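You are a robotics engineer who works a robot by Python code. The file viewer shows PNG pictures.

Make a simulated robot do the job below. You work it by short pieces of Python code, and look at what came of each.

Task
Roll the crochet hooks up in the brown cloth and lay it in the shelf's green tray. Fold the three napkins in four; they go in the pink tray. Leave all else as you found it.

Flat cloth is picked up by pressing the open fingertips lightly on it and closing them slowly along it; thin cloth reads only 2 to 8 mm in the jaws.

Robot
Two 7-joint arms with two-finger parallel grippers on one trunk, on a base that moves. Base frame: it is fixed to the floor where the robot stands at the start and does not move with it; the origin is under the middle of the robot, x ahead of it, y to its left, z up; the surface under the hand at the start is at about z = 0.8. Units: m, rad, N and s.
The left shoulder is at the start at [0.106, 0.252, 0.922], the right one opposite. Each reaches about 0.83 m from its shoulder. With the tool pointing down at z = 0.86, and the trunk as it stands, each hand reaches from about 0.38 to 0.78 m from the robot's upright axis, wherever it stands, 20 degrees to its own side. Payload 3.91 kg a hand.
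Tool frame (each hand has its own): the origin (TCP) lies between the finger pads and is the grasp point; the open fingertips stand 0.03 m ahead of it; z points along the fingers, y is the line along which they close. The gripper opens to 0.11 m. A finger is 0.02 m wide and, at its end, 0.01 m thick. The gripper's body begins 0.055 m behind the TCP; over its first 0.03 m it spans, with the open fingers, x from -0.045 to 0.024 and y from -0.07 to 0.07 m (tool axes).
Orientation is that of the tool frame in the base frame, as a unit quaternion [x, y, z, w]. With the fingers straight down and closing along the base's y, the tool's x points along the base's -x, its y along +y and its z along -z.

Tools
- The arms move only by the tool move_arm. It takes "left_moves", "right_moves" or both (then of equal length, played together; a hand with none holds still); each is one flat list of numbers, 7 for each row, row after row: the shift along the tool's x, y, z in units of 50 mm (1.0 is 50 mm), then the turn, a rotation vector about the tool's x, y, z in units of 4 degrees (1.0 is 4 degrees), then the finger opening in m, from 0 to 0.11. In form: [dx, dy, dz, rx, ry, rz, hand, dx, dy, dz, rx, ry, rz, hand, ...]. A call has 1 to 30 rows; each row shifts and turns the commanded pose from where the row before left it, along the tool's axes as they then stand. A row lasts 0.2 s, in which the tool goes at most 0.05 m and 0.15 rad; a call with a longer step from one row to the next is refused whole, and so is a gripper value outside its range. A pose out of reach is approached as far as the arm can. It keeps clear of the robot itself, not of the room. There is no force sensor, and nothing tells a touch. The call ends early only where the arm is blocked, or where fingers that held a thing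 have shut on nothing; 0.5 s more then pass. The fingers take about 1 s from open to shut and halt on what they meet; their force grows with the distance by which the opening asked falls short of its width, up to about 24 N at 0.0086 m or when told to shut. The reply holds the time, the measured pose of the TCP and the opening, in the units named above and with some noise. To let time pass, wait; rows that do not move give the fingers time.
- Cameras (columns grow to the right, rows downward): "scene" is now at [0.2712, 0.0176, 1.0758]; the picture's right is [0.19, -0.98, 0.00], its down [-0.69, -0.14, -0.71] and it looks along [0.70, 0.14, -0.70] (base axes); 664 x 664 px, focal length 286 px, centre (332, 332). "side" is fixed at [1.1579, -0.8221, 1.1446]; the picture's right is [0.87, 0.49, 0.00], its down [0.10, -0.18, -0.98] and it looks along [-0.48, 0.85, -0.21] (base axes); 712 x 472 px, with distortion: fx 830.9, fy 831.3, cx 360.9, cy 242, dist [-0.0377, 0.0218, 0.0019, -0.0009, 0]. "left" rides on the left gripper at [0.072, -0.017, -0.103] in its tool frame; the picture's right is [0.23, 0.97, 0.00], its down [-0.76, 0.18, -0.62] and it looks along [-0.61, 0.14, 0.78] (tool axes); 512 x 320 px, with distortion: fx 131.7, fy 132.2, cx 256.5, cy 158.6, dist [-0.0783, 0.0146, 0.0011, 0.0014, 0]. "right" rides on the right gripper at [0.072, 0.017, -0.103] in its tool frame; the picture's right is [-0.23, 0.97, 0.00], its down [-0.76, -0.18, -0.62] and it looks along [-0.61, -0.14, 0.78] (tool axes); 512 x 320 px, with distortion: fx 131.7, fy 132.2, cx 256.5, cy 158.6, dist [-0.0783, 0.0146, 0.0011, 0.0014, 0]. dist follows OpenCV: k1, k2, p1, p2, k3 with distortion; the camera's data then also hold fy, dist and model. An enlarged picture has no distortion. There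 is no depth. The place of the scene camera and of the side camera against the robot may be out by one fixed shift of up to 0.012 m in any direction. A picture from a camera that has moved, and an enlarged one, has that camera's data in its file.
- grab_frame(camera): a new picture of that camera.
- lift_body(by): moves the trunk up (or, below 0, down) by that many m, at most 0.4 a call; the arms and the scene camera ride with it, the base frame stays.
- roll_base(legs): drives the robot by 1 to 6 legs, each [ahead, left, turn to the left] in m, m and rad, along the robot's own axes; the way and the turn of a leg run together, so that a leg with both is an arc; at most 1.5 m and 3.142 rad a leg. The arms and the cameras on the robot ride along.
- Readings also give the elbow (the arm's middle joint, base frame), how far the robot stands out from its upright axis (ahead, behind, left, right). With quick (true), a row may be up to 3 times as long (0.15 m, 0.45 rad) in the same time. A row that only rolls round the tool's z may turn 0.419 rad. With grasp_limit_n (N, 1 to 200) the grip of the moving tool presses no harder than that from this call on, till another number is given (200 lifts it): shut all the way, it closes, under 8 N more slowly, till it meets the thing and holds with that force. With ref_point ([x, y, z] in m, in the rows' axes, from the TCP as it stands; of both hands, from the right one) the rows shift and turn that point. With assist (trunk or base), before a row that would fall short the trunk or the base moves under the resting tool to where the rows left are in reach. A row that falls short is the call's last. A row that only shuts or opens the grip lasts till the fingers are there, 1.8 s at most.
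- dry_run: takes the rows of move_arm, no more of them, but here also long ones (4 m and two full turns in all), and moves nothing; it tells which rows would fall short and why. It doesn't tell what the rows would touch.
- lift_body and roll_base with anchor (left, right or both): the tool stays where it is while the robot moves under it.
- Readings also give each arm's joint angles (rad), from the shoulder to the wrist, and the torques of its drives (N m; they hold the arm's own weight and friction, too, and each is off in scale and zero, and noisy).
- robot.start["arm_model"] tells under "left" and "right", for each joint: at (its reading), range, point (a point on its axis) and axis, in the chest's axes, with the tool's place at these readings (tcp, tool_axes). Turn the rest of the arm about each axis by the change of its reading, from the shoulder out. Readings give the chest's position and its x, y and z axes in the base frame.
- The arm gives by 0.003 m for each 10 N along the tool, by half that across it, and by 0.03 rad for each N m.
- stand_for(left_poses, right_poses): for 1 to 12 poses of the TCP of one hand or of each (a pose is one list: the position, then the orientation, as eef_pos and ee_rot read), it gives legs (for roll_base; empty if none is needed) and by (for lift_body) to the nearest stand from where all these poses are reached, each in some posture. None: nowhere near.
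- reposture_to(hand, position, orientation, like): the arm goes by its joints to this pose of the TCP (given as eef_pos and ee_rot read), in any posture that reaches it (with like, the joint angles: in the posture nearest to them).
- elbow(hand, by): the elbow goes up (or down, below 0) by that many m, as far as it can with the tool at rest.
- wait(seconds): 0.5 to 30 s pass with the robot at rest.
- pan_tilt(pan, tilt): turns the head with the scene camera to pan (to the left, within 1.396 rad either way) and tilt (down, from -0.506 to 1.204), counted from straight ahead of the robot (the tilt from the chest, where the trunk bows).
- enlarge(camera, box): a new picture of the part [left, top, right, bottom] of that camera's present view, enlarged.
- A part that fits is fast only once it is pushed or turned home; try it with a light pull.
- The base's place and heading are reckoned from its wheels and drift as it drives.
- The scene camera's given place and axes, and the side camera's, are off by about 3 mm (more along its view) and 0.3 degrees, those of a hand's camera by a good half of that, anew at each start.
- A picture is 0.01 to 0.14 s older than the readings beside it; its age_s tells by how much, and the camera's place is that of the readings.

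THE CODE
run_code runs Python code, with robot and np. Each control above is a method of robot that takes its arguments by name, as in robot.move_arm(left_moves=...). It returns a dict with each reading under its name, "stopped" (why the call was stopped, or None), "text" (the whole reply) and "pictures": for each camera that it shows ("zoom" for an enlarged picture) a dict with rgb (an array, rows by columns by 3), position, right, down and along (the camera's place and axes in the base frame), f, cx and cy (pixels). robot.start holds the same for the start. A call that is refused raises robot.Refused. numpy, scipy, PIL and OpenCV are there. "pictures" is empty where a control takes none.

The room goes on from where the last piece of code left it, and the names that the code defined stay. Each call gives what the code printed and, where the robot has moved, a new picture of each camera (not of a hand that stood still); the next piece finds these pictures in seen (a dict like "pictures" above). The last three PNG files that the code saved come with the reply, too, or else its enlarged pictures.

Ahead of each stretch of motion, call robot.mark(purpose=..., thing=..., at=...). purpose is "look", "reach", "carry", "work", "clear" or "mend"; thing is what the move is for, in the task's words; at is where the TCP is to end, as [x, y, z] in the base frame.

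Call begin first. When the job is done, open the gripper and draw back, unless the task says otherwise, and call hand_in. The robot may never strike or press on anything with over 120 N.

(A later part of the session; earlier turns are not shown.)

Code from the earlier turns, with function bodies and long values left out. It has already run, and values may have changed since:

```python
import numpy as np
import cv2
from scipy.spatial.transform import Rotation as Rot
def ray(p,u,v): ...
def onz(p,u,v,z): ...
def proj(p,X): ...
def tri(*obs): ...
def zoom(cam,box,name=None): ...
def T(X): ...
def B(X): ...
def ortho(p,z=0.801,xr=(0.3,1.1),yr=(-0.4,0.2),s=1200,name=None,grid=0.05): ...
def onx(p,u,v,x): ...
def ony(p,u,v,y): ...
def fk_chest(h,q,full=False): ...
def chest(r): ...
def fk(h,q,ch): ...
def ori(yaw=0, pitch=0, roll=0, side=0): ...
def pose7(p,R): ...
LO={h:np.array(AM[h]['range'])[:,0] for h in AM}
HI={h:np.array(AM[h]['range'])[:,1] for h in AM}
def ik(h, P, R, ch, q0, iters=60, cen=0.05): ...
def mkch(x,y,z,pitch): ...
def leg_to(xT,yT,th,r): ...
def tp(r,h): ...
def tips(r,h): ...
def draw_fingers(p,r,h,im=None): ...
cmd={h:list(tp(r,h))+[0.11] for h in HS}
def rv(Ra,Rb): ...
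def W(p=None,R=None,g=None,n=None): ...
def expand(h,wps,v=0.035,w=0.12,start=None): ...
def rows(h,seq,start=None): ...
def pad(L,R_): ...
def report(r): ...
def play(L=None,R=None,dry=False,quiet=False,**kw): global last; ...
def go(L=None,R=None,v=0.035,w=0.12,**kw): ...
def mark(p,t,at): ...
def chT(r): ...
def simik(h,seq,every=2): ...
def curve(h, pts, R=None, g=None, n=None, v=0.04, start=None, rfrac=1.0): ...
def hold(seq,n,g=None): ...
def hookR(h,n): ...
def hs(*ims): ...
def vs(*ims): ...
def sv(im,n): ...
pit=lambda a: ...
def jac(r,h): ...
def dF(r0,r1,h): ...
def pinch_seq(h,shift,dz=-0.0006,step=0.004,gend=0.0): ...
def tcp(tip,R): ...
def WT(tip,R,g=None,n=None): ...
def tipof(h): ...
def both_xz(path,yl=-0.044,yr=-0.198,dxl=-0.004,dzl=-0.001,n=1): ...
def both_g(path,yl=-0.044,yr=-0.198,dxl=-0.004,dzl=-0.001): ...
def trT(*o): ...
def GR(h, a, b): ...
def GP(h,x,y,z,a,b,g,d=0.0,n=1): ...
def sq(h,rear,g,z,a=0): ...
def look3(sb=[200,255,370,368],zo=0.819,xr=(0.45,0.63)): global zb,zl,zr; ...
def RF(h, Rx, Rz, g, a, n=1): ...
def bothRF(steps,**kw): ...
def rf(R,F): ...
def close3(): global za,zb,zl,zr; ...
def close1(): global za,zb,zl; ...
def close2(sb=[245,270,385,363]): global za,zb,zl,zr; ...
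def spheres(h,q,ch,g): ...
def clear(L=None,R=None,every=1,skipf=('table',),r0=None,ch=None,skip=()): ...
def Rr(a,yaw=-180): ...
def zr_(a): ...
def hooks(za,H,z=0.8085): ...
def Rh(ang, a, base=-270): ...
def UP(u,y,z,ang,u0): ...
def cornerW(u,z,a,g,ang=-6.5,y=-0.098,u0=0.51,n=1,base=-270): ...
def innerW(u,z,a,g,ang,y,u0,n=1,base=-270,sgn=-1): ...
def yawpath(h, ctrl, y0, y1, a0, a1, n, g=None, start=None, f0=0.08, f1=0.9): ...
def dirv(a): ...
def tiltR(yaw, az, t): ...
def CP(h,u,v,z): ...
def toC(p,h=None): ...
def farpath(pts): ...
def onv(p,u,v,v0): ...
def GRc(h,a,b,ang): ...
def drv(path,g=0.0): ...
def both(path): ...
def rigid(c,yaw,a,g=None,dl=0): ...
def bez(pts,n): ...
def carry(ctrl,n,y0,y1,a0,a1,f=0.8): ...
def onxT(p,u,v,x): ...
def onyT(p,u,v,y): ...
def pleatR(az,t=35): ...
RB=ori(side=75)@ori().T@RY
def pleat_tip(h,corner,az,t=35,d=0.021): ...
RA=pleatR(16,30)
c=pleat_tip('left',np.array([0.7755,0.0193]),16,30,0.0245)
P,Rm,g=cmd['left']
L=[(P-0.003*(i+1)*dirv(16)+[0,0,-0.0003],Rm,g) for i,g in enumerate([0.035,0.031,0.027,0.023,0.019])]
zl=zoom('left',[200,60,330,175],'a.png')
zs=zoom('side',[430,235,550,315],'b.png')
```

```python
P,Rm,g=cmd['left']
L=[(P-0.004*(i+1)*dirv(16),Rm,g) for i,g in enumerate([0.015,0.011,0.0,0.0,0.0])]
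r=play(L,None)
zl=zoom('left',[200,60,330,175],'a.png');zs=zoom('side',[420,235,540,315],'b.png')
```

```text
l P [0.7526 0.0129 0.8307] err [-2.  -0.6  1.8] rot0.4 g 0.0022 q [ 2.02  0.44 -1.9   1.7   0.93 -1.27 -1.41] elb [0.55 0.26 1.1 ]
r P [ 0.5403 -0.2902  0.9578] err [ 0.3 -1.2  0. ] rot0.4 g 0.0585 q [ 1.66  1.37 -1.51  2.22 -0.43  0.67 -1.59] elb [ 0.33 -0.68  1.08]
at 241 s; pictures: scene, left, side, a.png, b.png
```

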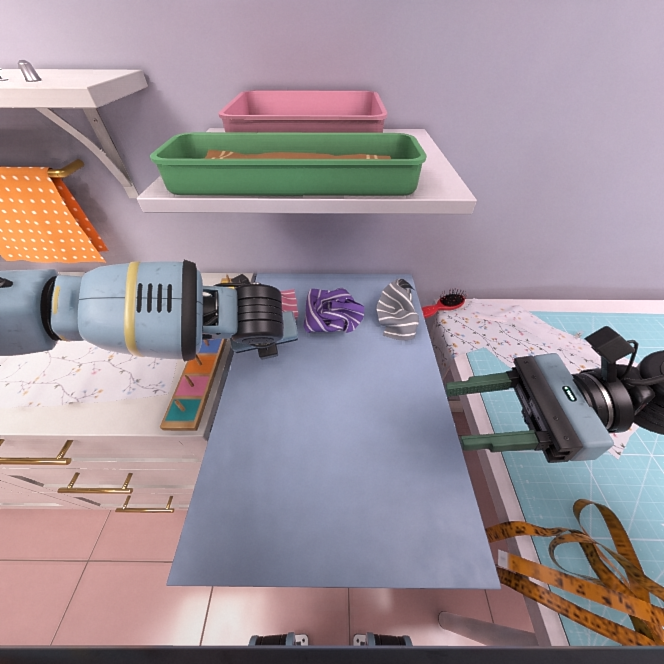

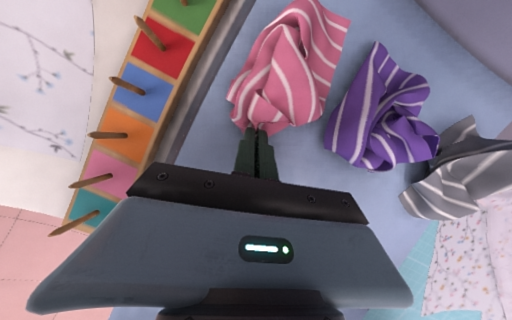

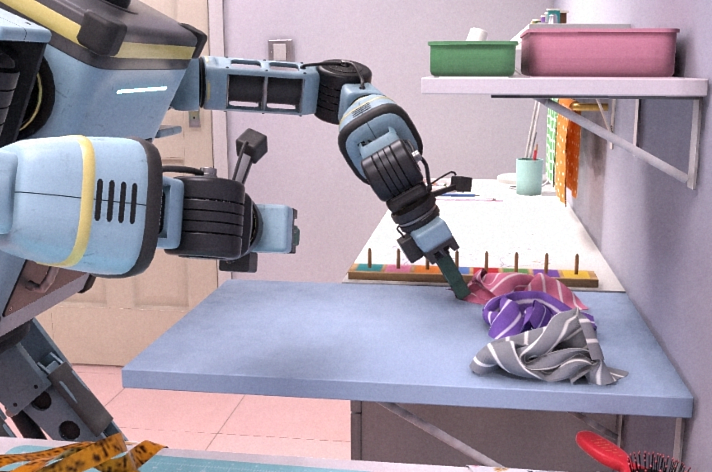

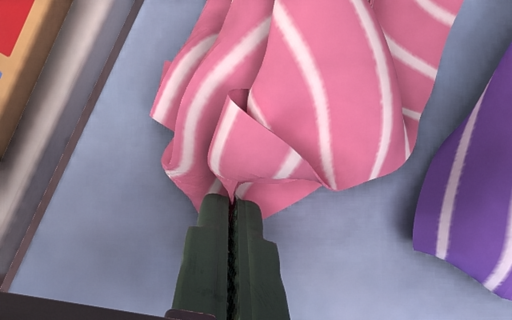

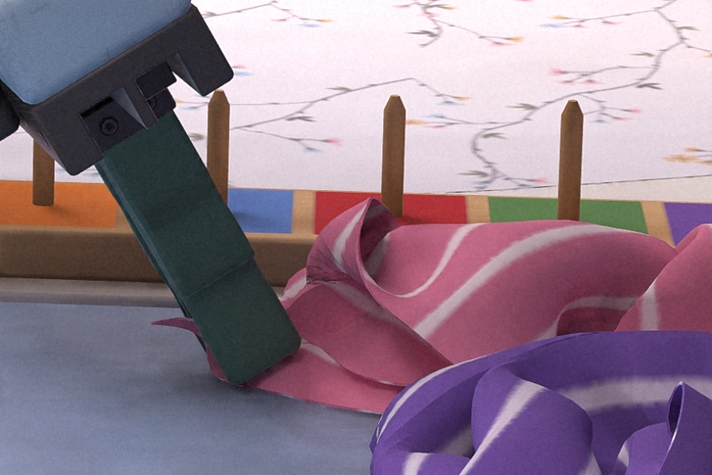

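```python
RH=pleatR(-30,30)
L=curve('left',[tcp([0.67,0.005,0.835],RA),tcp([0.60,-0.02,0.93],RH),tcp([0.60,-0.02,1.115],RH)],R=RH,n=18)
print(clear(L,None))
mark('carry','pink napkin',L[-1][0])
r=play(L,None)
zs=zoom('side',[230,50,470,350],'a.png');za=zoom('scene',[200,110,400,440],'b.png');zr=zoom('right',[150,0,360,130],'c.png')
```

```text
{} jointmargin {'left': np.float64(0.17)}
{'left': array([ 2.42  ,  0.6978, -1.2929,  2.205 ,  1.6463, -1.5334, -2.1055]), 'right': array([ 1.658,  1.37 , -1.513,  2.218, -0.428,  0.667, -1.592])}
l P [ 0.5851 -0.0113  1.1421] err [-2.   1.2  1.1] rot0.5 g 0.002 q [ 2.58  0.72 -1.46  2.21  1.71 -1.41 -2.13] elb [0.47 0.34 1.25]
r P [ 0.5405 -0.2901  0.9577] err [ 0.5 -1.1 -0.1] rot0.4 g 0.0585 q [ 1.66  1.37 -1.51  2.22 -0.43  0.67 -1.59] elb [ 0.33 -0.68  1.08]
at 247 s; pictures: scene, left, side, a.png, b.png, c.png
```

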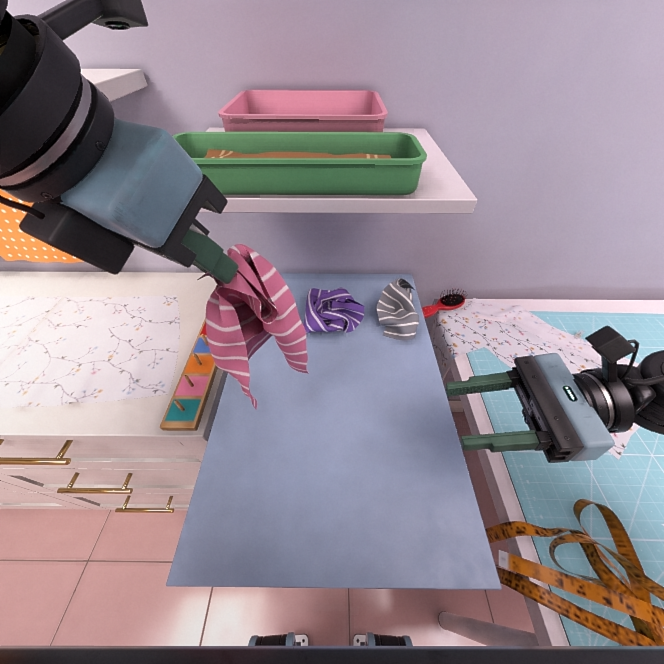

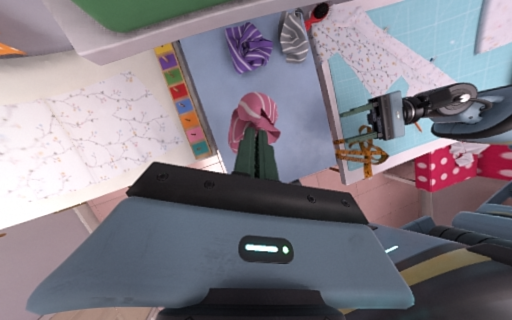

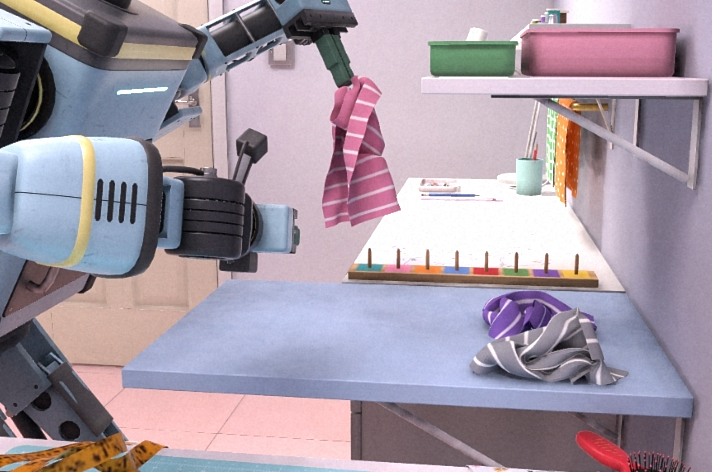

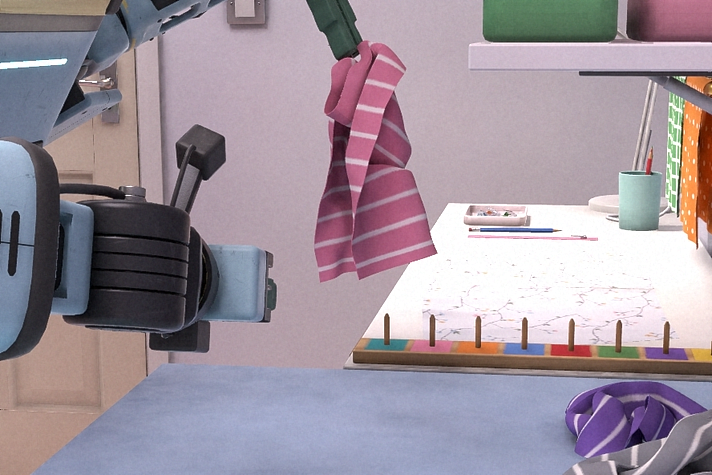

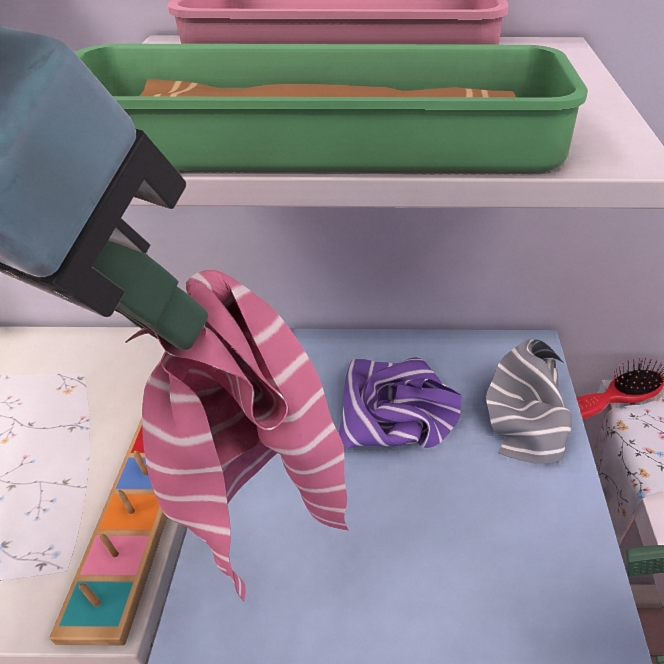

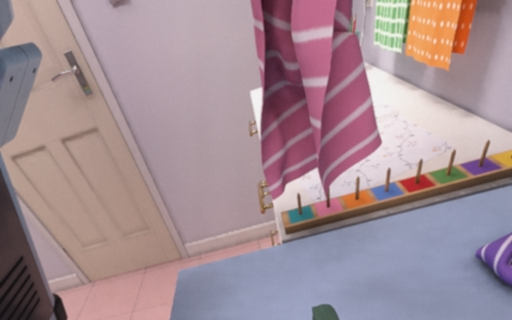

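```python
zs=zoom('side',[305,140,425,240],'a.png');za=zoom('scene',[215,305,325,415],'b.png');zr=zoom('right',[245,0,320,85],'c.png')
```

```text
at 247 s; pictures: a.png, b.png, c.png
```

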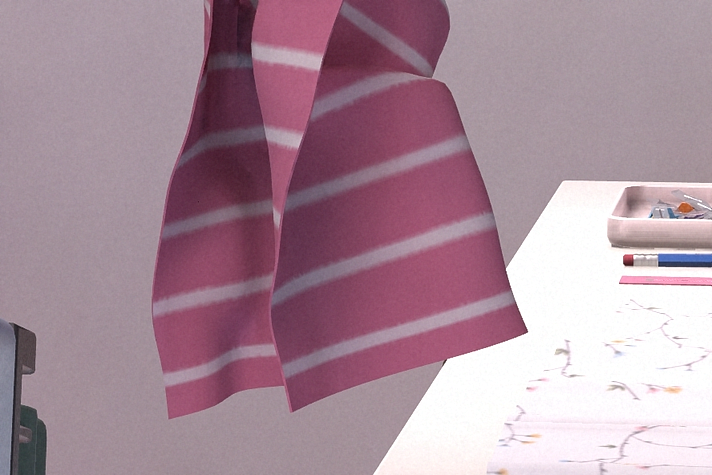

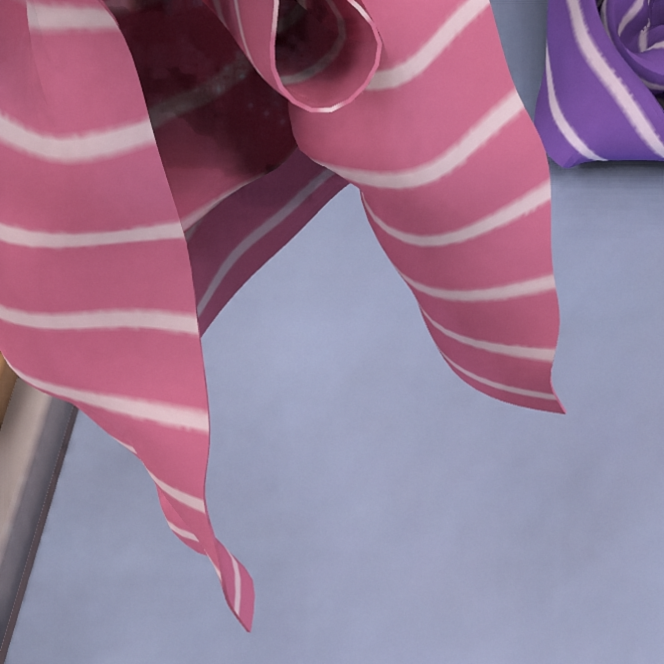

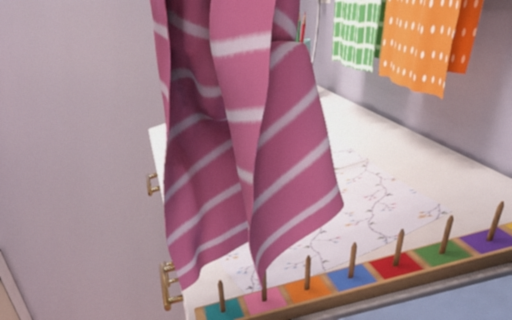

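```python
print('C3',trT((zs,292,411),(za,565,412)),trT((zs,292,411),(za,565,412),(zr,263,275)),trT((za,565,412),(zr,263,275)))
for a,b in [((284,370),(552,395)),((272,297),(555,355)),((280,208),(555,283)),((300,140),(552,190))]: print('s',trT((zs,*a),(za,*b)))
print('F',trT((zs,527,332),(za,350,183)),trT((zs,527,332),(zr,343,206)))
print('C4',trT((zs,169,418),(za,248,631)))
def match_curve(p1,pts1,p2,poly2):
    # for points on a curve in view 1, find the best point on the polyline in view 2
    poly2=np.array(poly2,float);d=np.r_[0,np.cumsum(np.linalg.norm(np.diff(poly2,axis=0),axis=1))];s=np.linspace(0,d[-1],150)
    Q=np.c_[np.interp(s,d,poly2[:,0]),np.interp(s,d,poly2[:,1])];out=[]
    for a in pts1:
        res=[trT((p1,*a),(p2,*q)) for q in Q];k=int(np.argmin([sum(x[1]) for x in res]));out.append(res[k][0]);print(a,np.round(Q[k]),np.round(res[k][0],4),res[k][1])
    return np.array(out)
match_curve(za,[(520,407),(480,398),(455,378),(430,325),(400,270),(365,205)],zs,[(292,411),(330,394),(380,377),(440,359),(480,346),(527,332)])
```

```text
C3 (array([ 0.607 , -0.0771,  0.9273]), [0.0004, 0.0004]) (array([ 0.6085, -0.0768,  0.9305]), [0.0032, 0.0035, 0.0064]) (array([ 0.6083, -0.0772,  0.9333]), [0.0048, 0.0048])
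s (array([ 0.6043, -0.0749,  0.9389]), [0.0005, 0.0005])
s (array([ 0.6009, -0.0771,  0.9605]), [0.0008, 0.0008])
s (array([ 0.6028, -0.0785,  0.9861]), [0.0017, 0.0017])
s (array([ 0.6098, -0.0791,  1.0067]), [0.0005, 0.0005])
F (array([ 0.6694, -0.0183,  0.941 ]), [0.0017, 0.0017]) (array([ 0.6722, -0.0345,  0.9456]), [0.0005, 0.0005])
C4 (array([ 0.558 , -0.0061,  0.9103]), [0.0002, 0.0002])
(520, 407) [301. 407.] [ 0.6084 -0.0661  0.9266] [0.0001, 0.0001]
(480, 398) [313. 401.] [ 0.6108 -0.0563  0.9266] [0.0001, 0.0001]
(455, 378) [333. 393.] [ 0.6157 -0.0498  0.928 ] [0.0, 0.0]
(430, 325) [379. 377.] [ 0.6287 -0.0428  0.9318] [0.0001, 0.0001]
(400, 270) [432. 362.] [ 0.6433 -0.034   0.9353] [0.0, 0.0]
(365, 205) [492. 342.] [ 0.6606 -0.0235  0.9398] [0.0001, 0.0001]
at 247 s; pictures: none, as the robot has not moved
```

```python
def handR(f,e):
    # fingers along f, tool y along e (made orthogonal)
    f=np.array(f,float);f/=np.linalg.norm(f);e=np.array(e,float);e=e-f*(e@f);e/=np.linalg.norm(e);return np.c_[np.cross(e,f),e,f]
def fdir(az,el): return np.cos(np.radians(el))*dirv(az)+[0,0,np.sin(np.radians(el))]
print(RB)
RG=handR(fdir(82,-3),dirv(-8));g0=np.array([0.6135,-0.055,0.941])
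R=curve('right',[tcp(g0-0.11*RG[:,2],RG),tcp(g0-0.012*RG[:,2],RG)],R=RG,g=0.045,n=8,rfrac=0.7)
clear(None,R)
mark('reach','pink napkin',tcp(g0,RG))
r=play(None,R)
zs=zoom('side',[285,130,435,260],'a.png');za=zoom('scene',[255,315,365,425],'b.png');zr=zoom('right',[180,40,330,175],'c.png')
```

```text
[[-0.      1.      0.    ]
 [ 0.2588  0.      0.9659]
 [ 0.9659  0.     -0.2588]]
{} jointmargin {'right': np.float64(0.3)}
l P [ 0.5852 -0.0115  1.1416] err [-1.8  1.   0.6] rot0.4 g 0.002 q [ 2.57  0.72 -1.46  2.21  1.71 -1.41 -2.12] elb [0.47 0.34 1.25]
r P [ 0.6086 -0.097   0.943 ] err [ 1.  -0.4 -0.2] rot0.6 g 0.0448 q [ 1.54  0.75 -1.48  2.02 -0.39  0.16 -1.65] elb [ 0.47 -0.57  0.99]
at 249 s; pictures: scene, right, side, a.png, b.png, c.png
```

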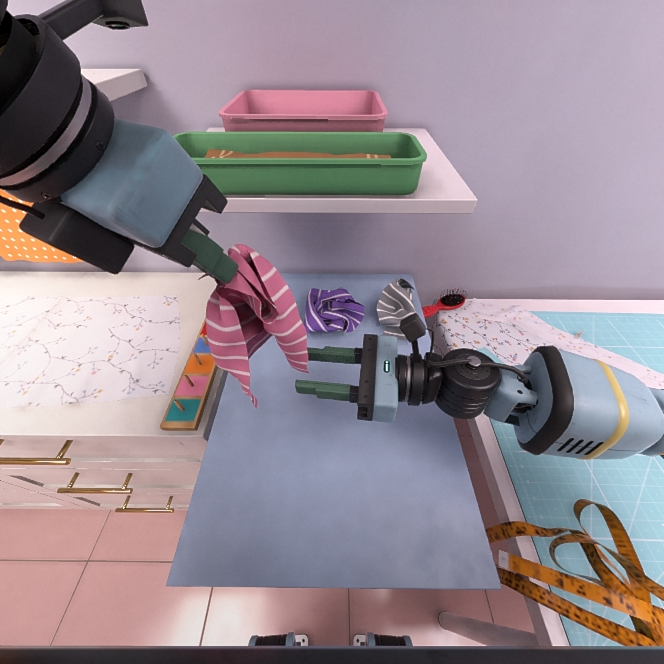

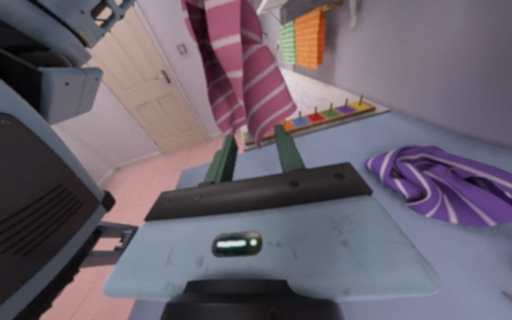

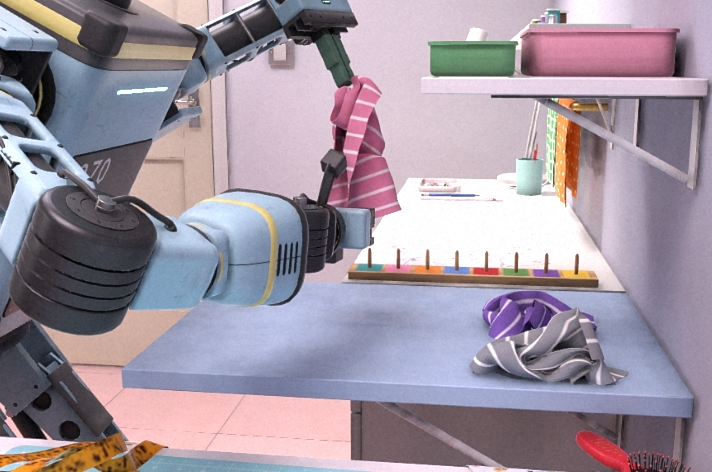

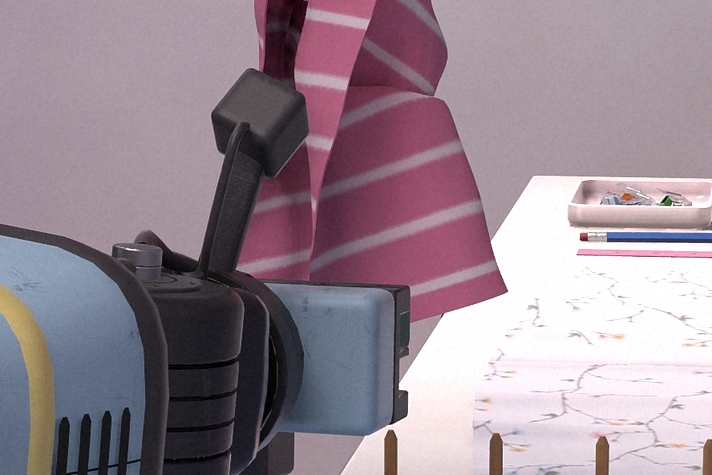

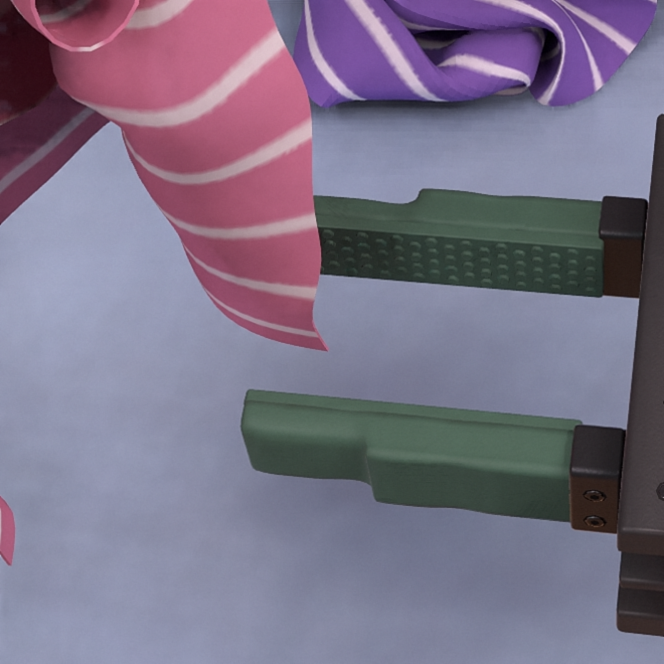

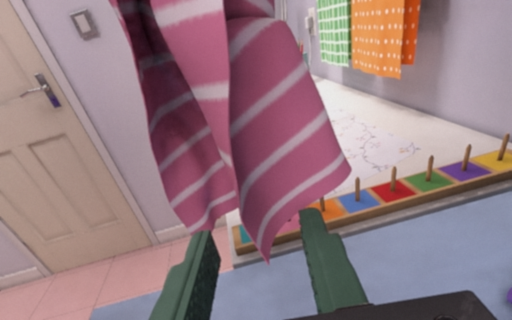

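```python
import time, inspect
ps=robot.grab_frame(camera='scene')['pictures']['scene'];pd=robot.grab_frame(camera='side')['pictures']['side'];pr=robot.grab_frame(camera='right')['pictures']['right'];pl=robot.grab_frame(camera='left')['pictures']['left']
sv(ps['rgb'],'a.png');sv(pd['rgb'],'b.png');sv(vs(cv2.resize(pr['rgb'],None,fx=2,fy=2),cv2.resize(pl['rgb'],None,fx=2,fy=2)),'c.png')
```

```text
at 249 s; pictures: a.png, b.png, c.png
```

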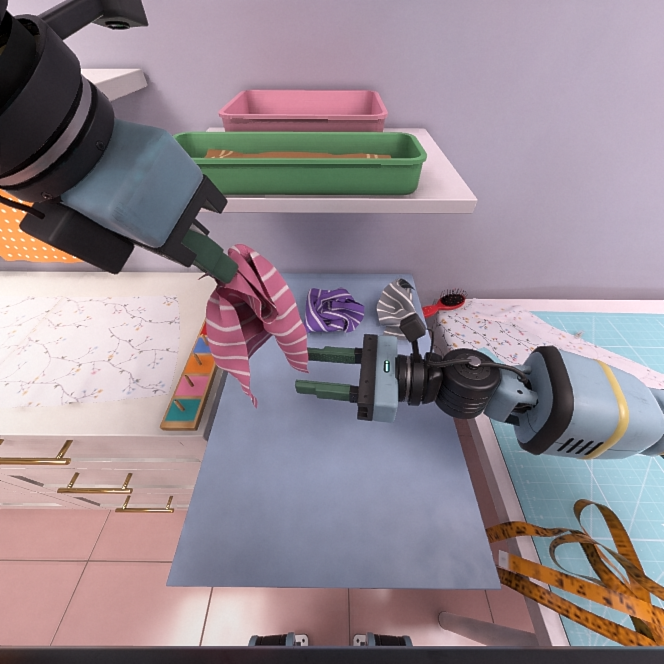

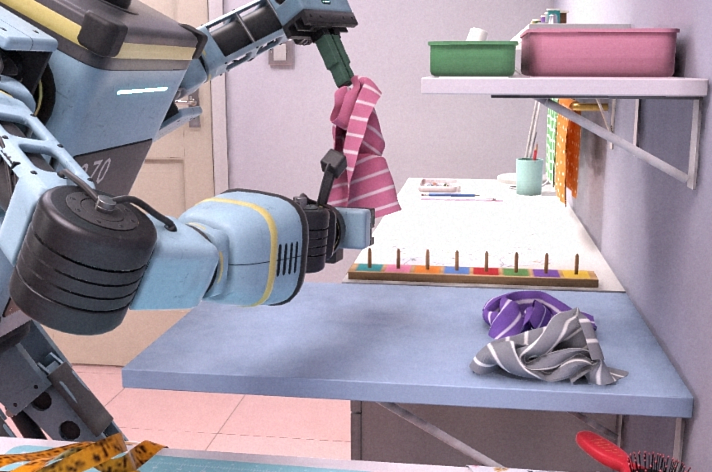

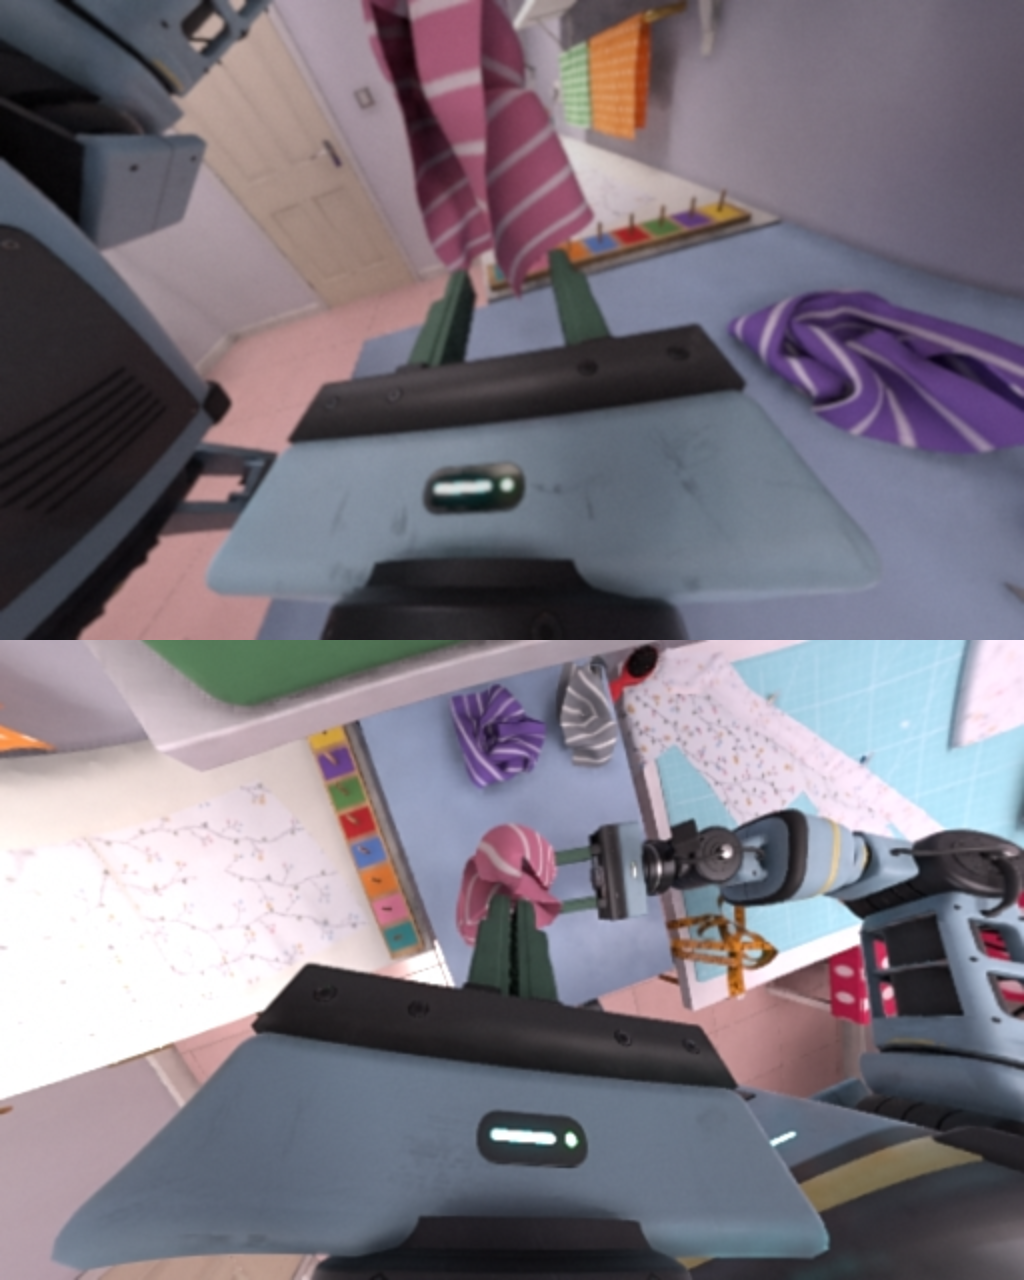

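```python
print(g0, RG, tipof('right'))
mark('reach','pink napkin',tcp(g0,RG))
seq=expand('right',[WT(g0,RG,0.035,1),WT(g0,RG,0.0,1)])
r=play(None,seq)
z1_=zoom('scene',(200,280,380,460));z2_=zoom('right',(180,60,340,200))
sv(hs(z1_['rgb'],z2_['rgb']),'a.png')
```

```text
[ 0.6135 -0.055   0.941 ] [[ 0.0073  0.9903  0.139 ]
 [ 0.0518 -0.1392  0.9889]
 [ 0.9986  0.     -0.0523]] [ 0.6118 -0.0669  0.9416]
l P [ 0.5853 -0.012   1.1414] err [-1.7  0.5  0.4] rot0.3 g 0.002 q [ 2.57  0.72 -1.46  2.21  1.71 -1.41 -2.12] elb [0.47 0.34 1.25]
r P [ 0.6096 -0.0854  0.9418] err [ 0.2 -0.7 -0.8] rot0.5 g 0.002 q [ 1.55  0.72 -1.49  2.01 -0.39  0.14 -1.65] elb [ 0.48 -0.56  0.99]
at 251 s; pictures: scene, right, side, a.png
```

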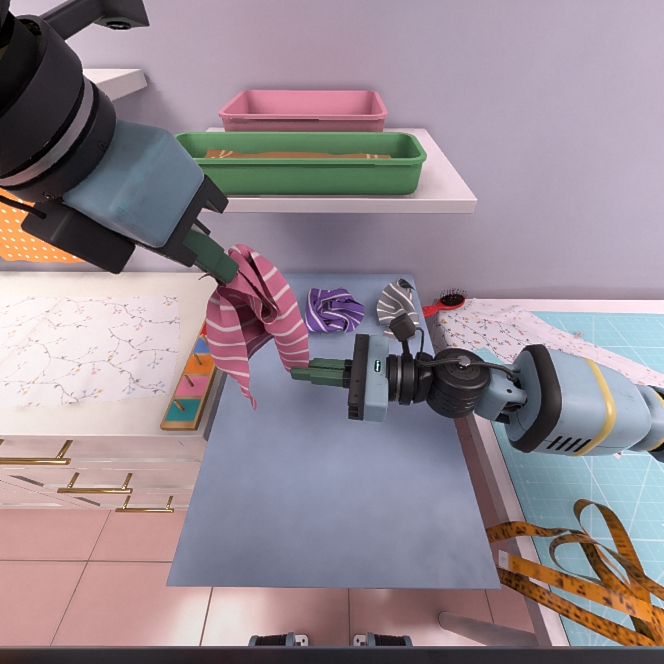

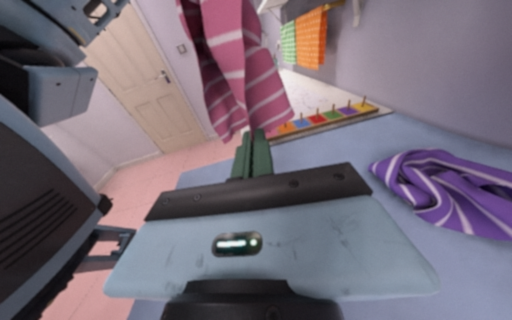

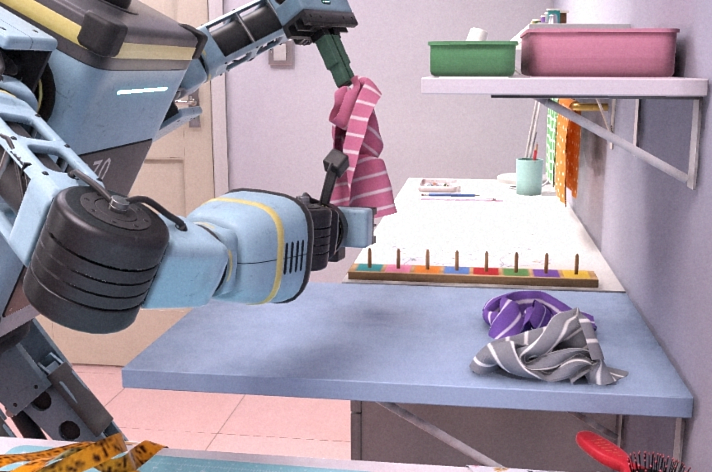

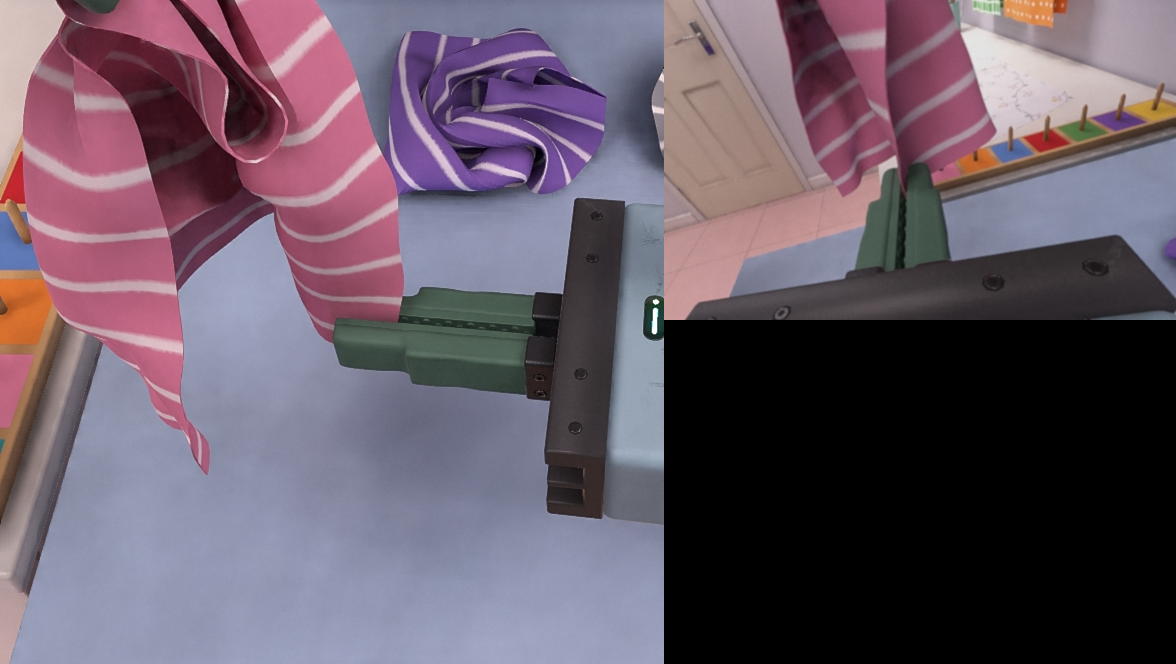

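```python
RH=handR(fdir(90,-68),dirv(0)); LG=handR(fdir(-82,-3),dirv(188))
n=14
Rs=curve('right',[tcp((0.615,-0.16,0.96),RG),tcp((0.60,-0.19,1.08),RH),tcp((0.595,-0.135,1.19),RH)],RH,0.0,n)
Ls=curve('left',[cmd['left'][0]+[0,0.02,-0.01],tcp((0.59,-0.03,1.03),LG),tcp((0.59,0.0,0.97),LG)],LG,0.0,n)
for i,(a,b) in enumerate(zip(Ls,Rs)):
    ta=a[0]+0.03*a[1][:,2];tb=b[0]+0.03*b[1][:,2];print(i,np.round(ta,3),np.round(tb,3),round(np.linalg.norm(ta-tb),3))
clear(Ls,Rs)
```

```text
0 [ 0.6   -0.016  1.109] [ 0.613 -0.07   0.943] 0.175
1 [ 0.601 -0.014  1.101] [ 0.613 -0.088  0.949] 0.169
2 [ 0.601 -0.014  1.09 ] [ 0.612 -0.107  0.959] 0.161
3 [ 0.601 -0.014  1.079] [ 0.611 -0.123  0.975] 0.151
4 [ 0.6   -0.014  1.066] [ 0.61  -0.137  0.995] 0.142
5 [ 0.6   -0.015  1.054] [ 0.608 -0.147  1.018] 0.137
6 [ 0.599 -0.015  1.041] [ 0.606 -0.153  1.043] 0.138
7 [ 0.598 -0.015  1.028] [ 0.604 -0.156  1.069] 0.147
8 [ 0.597 -0.014  1.016] [ 0.602 -0.156  1.094] 0.162
9 [ 0.595 -0.012  1.005] [ 0.6   -0.154  1.118] 0.182
10 [ 0.594 -0.01   0.994] [ 0.598 -0.15   1.14 ] 0.203
11 [ 0.592 -0.007  0.985] [ 0.597 -0.146  1.159] 0.223
12 [ 0.591 -0.003  0.976] [ 0.596 -0.14   1.176] 0.242
13 [ 0.59 -0.    0.97] [ 0.595 -0.135  1.19 ] 0.258
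{} jointmargin {'left': np.float64(0.0), 'right': np.float64(0.34)}
at 251 s; pictures: none, as the robot has not moved
```

```python
Ls=[(p,R_,0.0 if i<6 else 0.045) for i,(p,R_,g) in enumerate(Ls)]
play(Ls,Rs,dry=True)
q=clear(Ls,Rs);print(q, LO['left'],HI['left'])
```

```text
14 rows: every row is in reach
{} jointmargin {'left': np.float64(0.0), 'right': np.float64(0.34)}
{'left': array([ 1.7584,  1.2226, -1.6798,  2.1415,  0.0868,  0.5104, -2.0466]), 'right': array([ 2.51  ,  0.4556, -1.2876,  1.6715, -1.0155,  1.5968, -0.1752])} [-1.1519 -0.4014 -2.5656  0.0349 -2.8623 -2.0071 -3.002 ] [2.9671 2.5656 2.5656 2.5133 2.8623 2.0071 3.002 ]
at 251 s; pictures: scene, side
```

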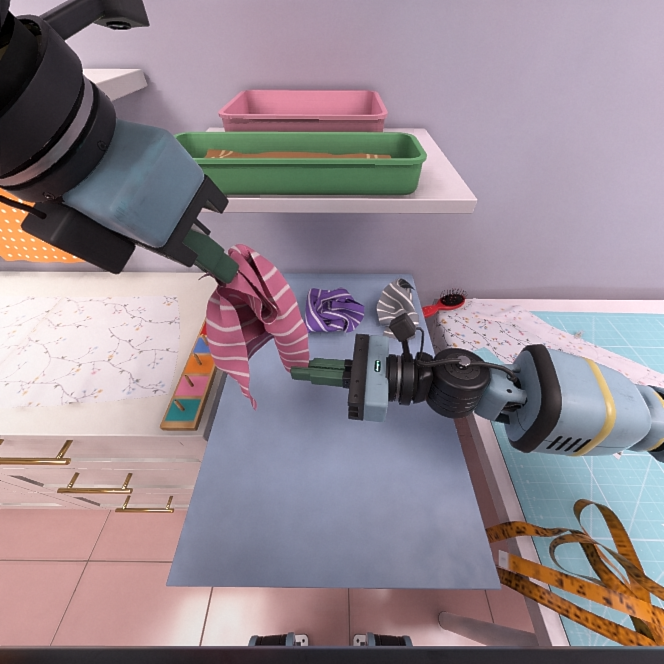

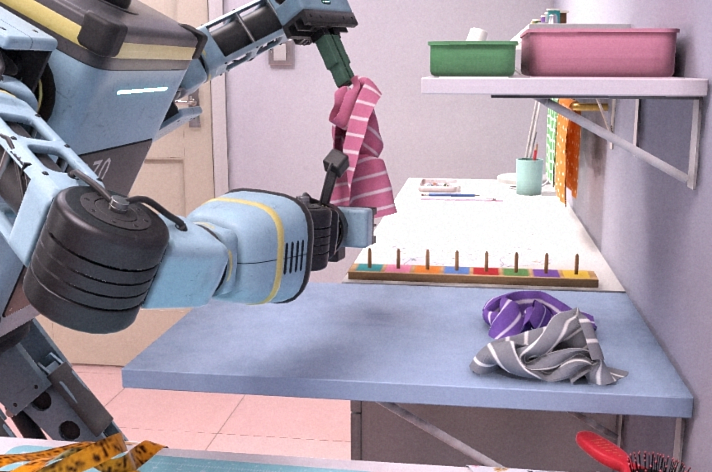

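```python
mark('work','pink napkin',Rs[-1][0])
r=play(Ls,Rs)
time.sleep(1.0)
```

```text
l P [0.5844 0.0302 0.9721] err [-1.4  0.5  0.5] rot0.6 g 0.0451 q [ 2.38  1.09 -2.42  2.14  0.65  0.62 -2.55] elb [0.4  0.43 1.15]
r P [ 0.5954 -0.146   1.2177] err [ 0.4  0.3 -0.1] rot0.2 g 0.0017 q [ 2.88  0.47 -1.78  1.67 -0.69  1.33 -0.4 ] elb [ 0.46 -0.49  1.34]
at 256 s; pictures: scene, right, left, side
```

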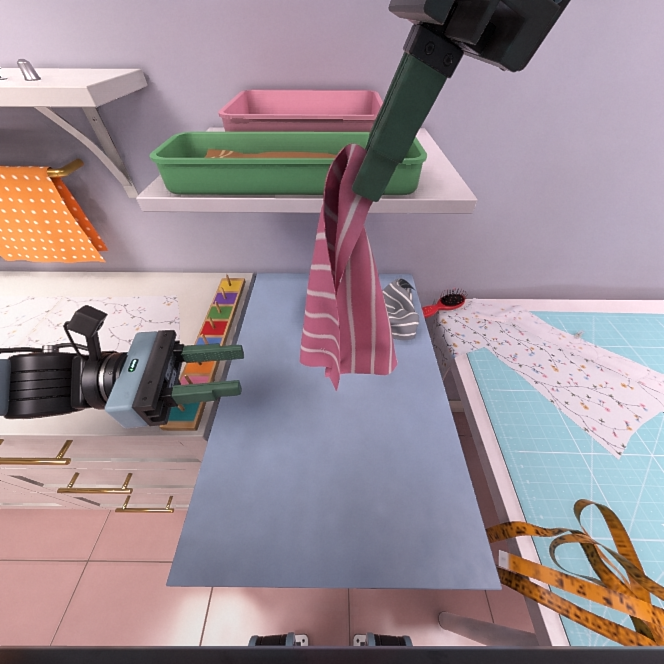

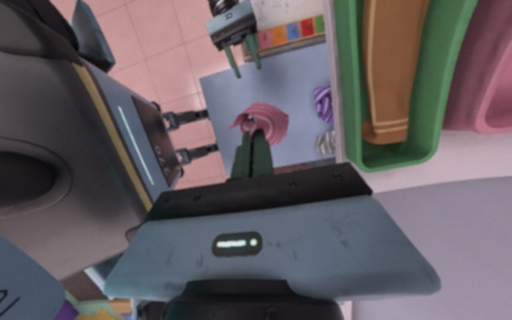

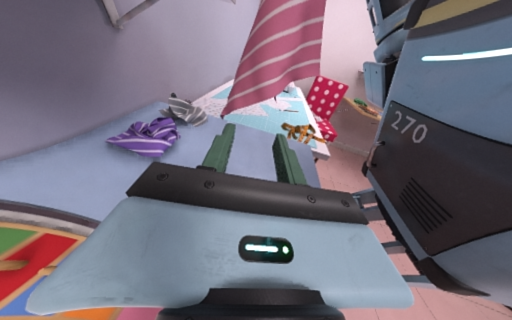

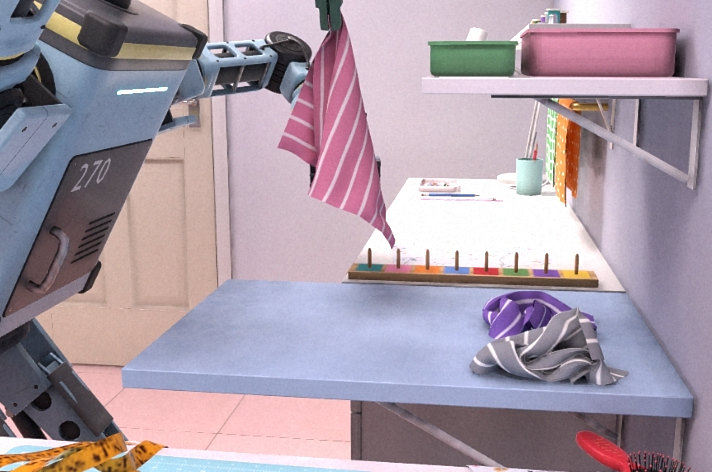

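```python
a=zoom('scene',(220,120,500,400),'a.png');b=zoom('side',(220,0,470,260),'b.png');c=zoom('left',(190,0,370,150),'c.png')
print(a['rgb'].shape,b['rgb'].shape,c['rgb'].shape)
```

```text
(664, 664, 3) (475, 712, 3) (320, 512, 3)
at 260 s; pictures: a.png, b.png, c.png
```

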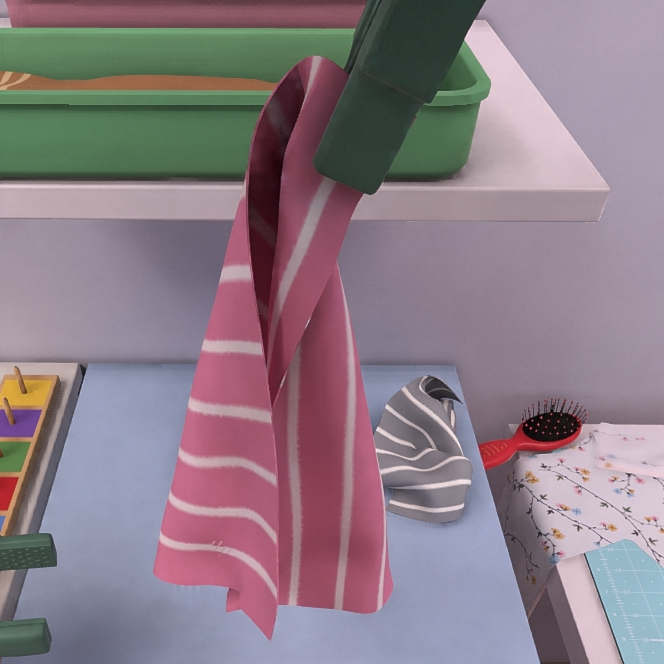

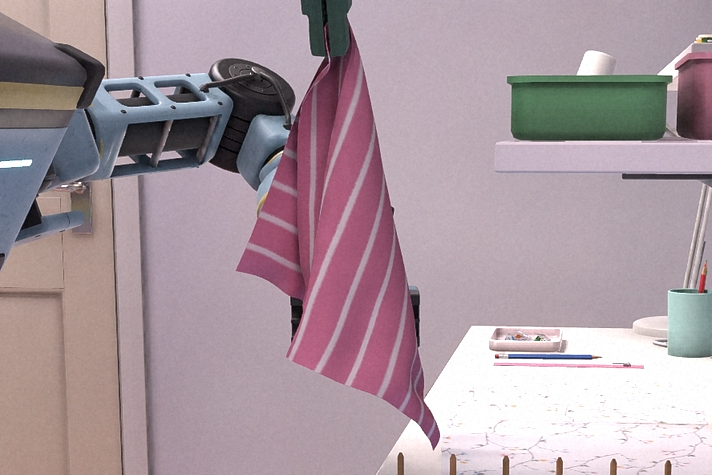

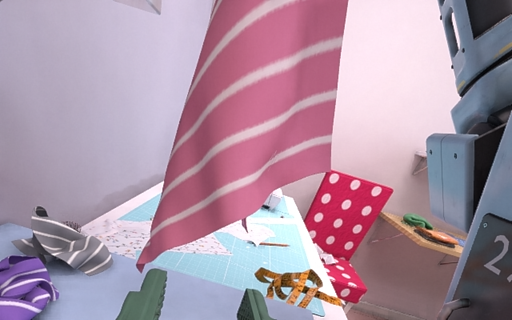

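```python
print(trT((a,272,640),(b,237,270)), trT((a,272,640),(c,331,170)),trT((b,237,270),(c,331,170)))
print('C4',trT((a,227,611),(b,288,357)),trT((c,246,232),(b,288,357)))
print('C1',trT((c,139,272),(b,434,449)))
ims=[]
for k in range(4):
    p=zoom('side',(220,0,470,260));ims.append(p['rgb'][:,200:480]);time.sleep(0.1)
sv(hs(*ims),'a.png')
```

```text
(array([ 0.516 , -0.114 ,  1.0387]), [0.0007, 0.0007]) (array([ 0.5181, -0.1149,  1.0395]), [0.0029, 0.0029]) (array([ 0.5187, -0.1229,  1.0402]), [0.0004, 0.0004])
C4 (array([ 0.5572, -0.0938,  0.9776]), [0.0089, 0.0089]) (array([ 0.5628, -0.1348,  0.9761]), [0.0057, 0.0057])
C1 (array([ 0.6639, -0.1092,  0.9095]), [0.0026, 0.0026])
at 260 s; pictures: a.png
```

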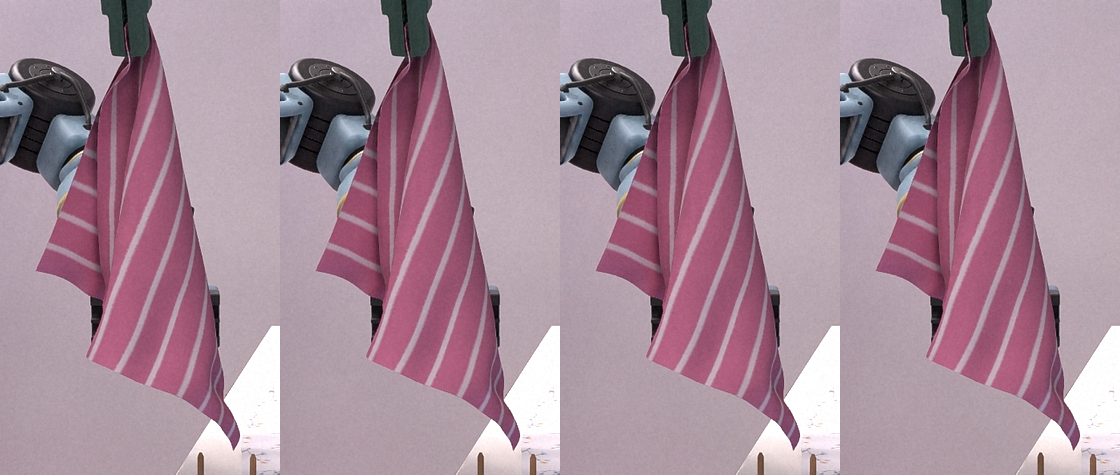

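```python
a=zoom('scene',(290,310,380,400),'a.png');b=zoom('side',(265,110,345,190),'b.png');c=zoom('left',(250,30,330,110),'c.png')
```

```text
at 260 s; pictures: a.png, b.png, c.png
```

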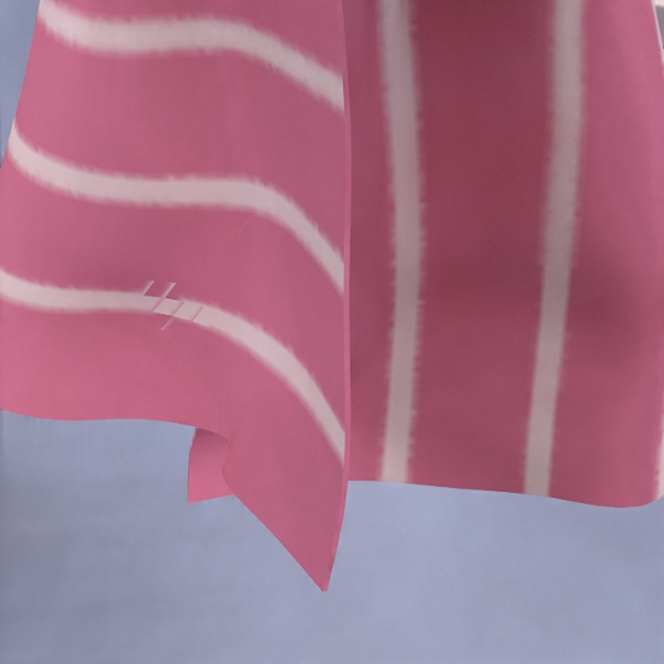

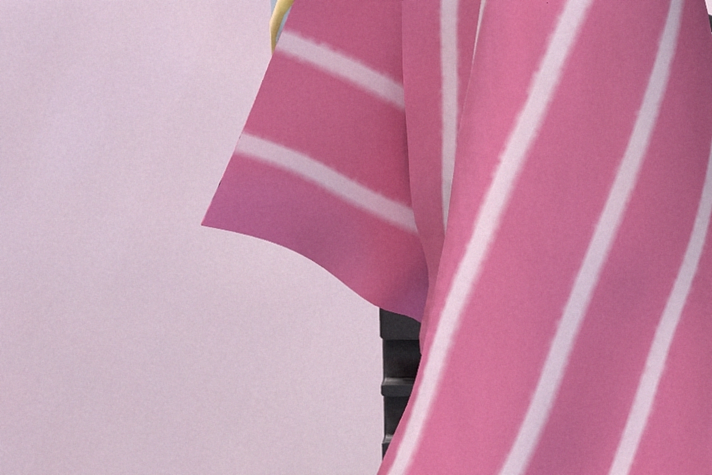

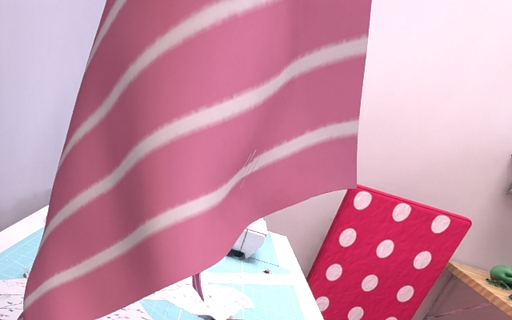

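```python
print(trT((a,325,591),(b,202,225)))
print(trT((a,345,452),(b,240,142)),trT((a,344,280),(b,279,40)))
S=match_curve(b,[(240,142),(280,155),(320,175),(360,197),(410,220)],a,[(345,452),(295,375),(240,335),(190,313),(120,298),(60,297),(0,283)])
print(np.degrees(np.arctan2(*(S[1:]-S[0])[:,1::-1].T)))
```

```text
(array([ 0.5155, -0.1135,  1.0383]), [0.0002, 0.0002])
(array([ 0.5248, -0.1158,  1.0569]), [0.0005, 0.0005]) (array([ 0.5342, -0.1155,  1.0796]), [0.0003, 0.0003])
(240, 142) [341. 445.] [ 0.5251 -0.1154  1.0572] [0.0, 0.0]
(280, 155) [314. 404.] [ 0.5334 -0.112   1.0541] [0.0, 0.0]
(320, 175) [292. 373.] [ 0.5418 -0.109   1.0495] [0.0001, 0.0001]
(360, 197) [256. 347.] [ 0.5498 -0.104   1.0442] [0.0, 0.0]
(410, 220) [196. 316.] [ 0.5595 -0.0951  1.0384] [0.0, 0.0]
[22.12   20.8556 24.6494 30.5223]
at 260 s; pictures: none, as the robot has not moved
```

```python
Rz=lambda d:Rot.from_euler('z',d,degrees=True).as_matrix()
RH2=Rz(-102)@RH
t0=tipof('right');t1=np.array([0.567,-0.135,1.15])
n=15
def tipcurve(h,tips,R,g,n,start=None,rfrac=1.0):
    P0,R0,g0=start or cmd[h]
    s=curve(h,tips,R,g,n,start=(P0+0.03*R0[:,2],R0,g0),rfrac=rfrac)
    return [(p-0.03*R_[:,2],R_,g_) for p,R_,g_ in s]
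Rs=tipcurve('right',[t1],RH2,0.0,n)
C2p=t1+Rz(-102)@(np.array([0.5155,-0.1135,1.0383])+[0.006,0,0]-t0);print(C2p)
LG=handR(fdir(-80,-3),dirv(190))
Ls=tipcurve('left',[C2p+[0,-0.005,0.004]-0.04*LG[:,2]],LG,0.045,n)
clear(Ls,Rs);play(Ls,Rs,dry=True)
print(max(np.linalg.norm(rv(Rs[i][1],Rs[i+1][1])) for i in range(n-1)))
```

```text
[ 0.6033 -0.0676  0.9983]
{} jointmargin {'left': np.float64(0.3), 'right': np.float64(0.26)}
15 rows: right hand would fall short: row 9, 10, 11, 12, 13, 14, 15 (row 9: the arm would meet the robot's body; short by 0.005 m and 0.14 rad; the last pose is in reach with the trunk moved by 0.05 m; with assist the robot looks for a place from which the rows are in reach)
0.14231337150572804
at 260 s; pictures: scene, left, side
```

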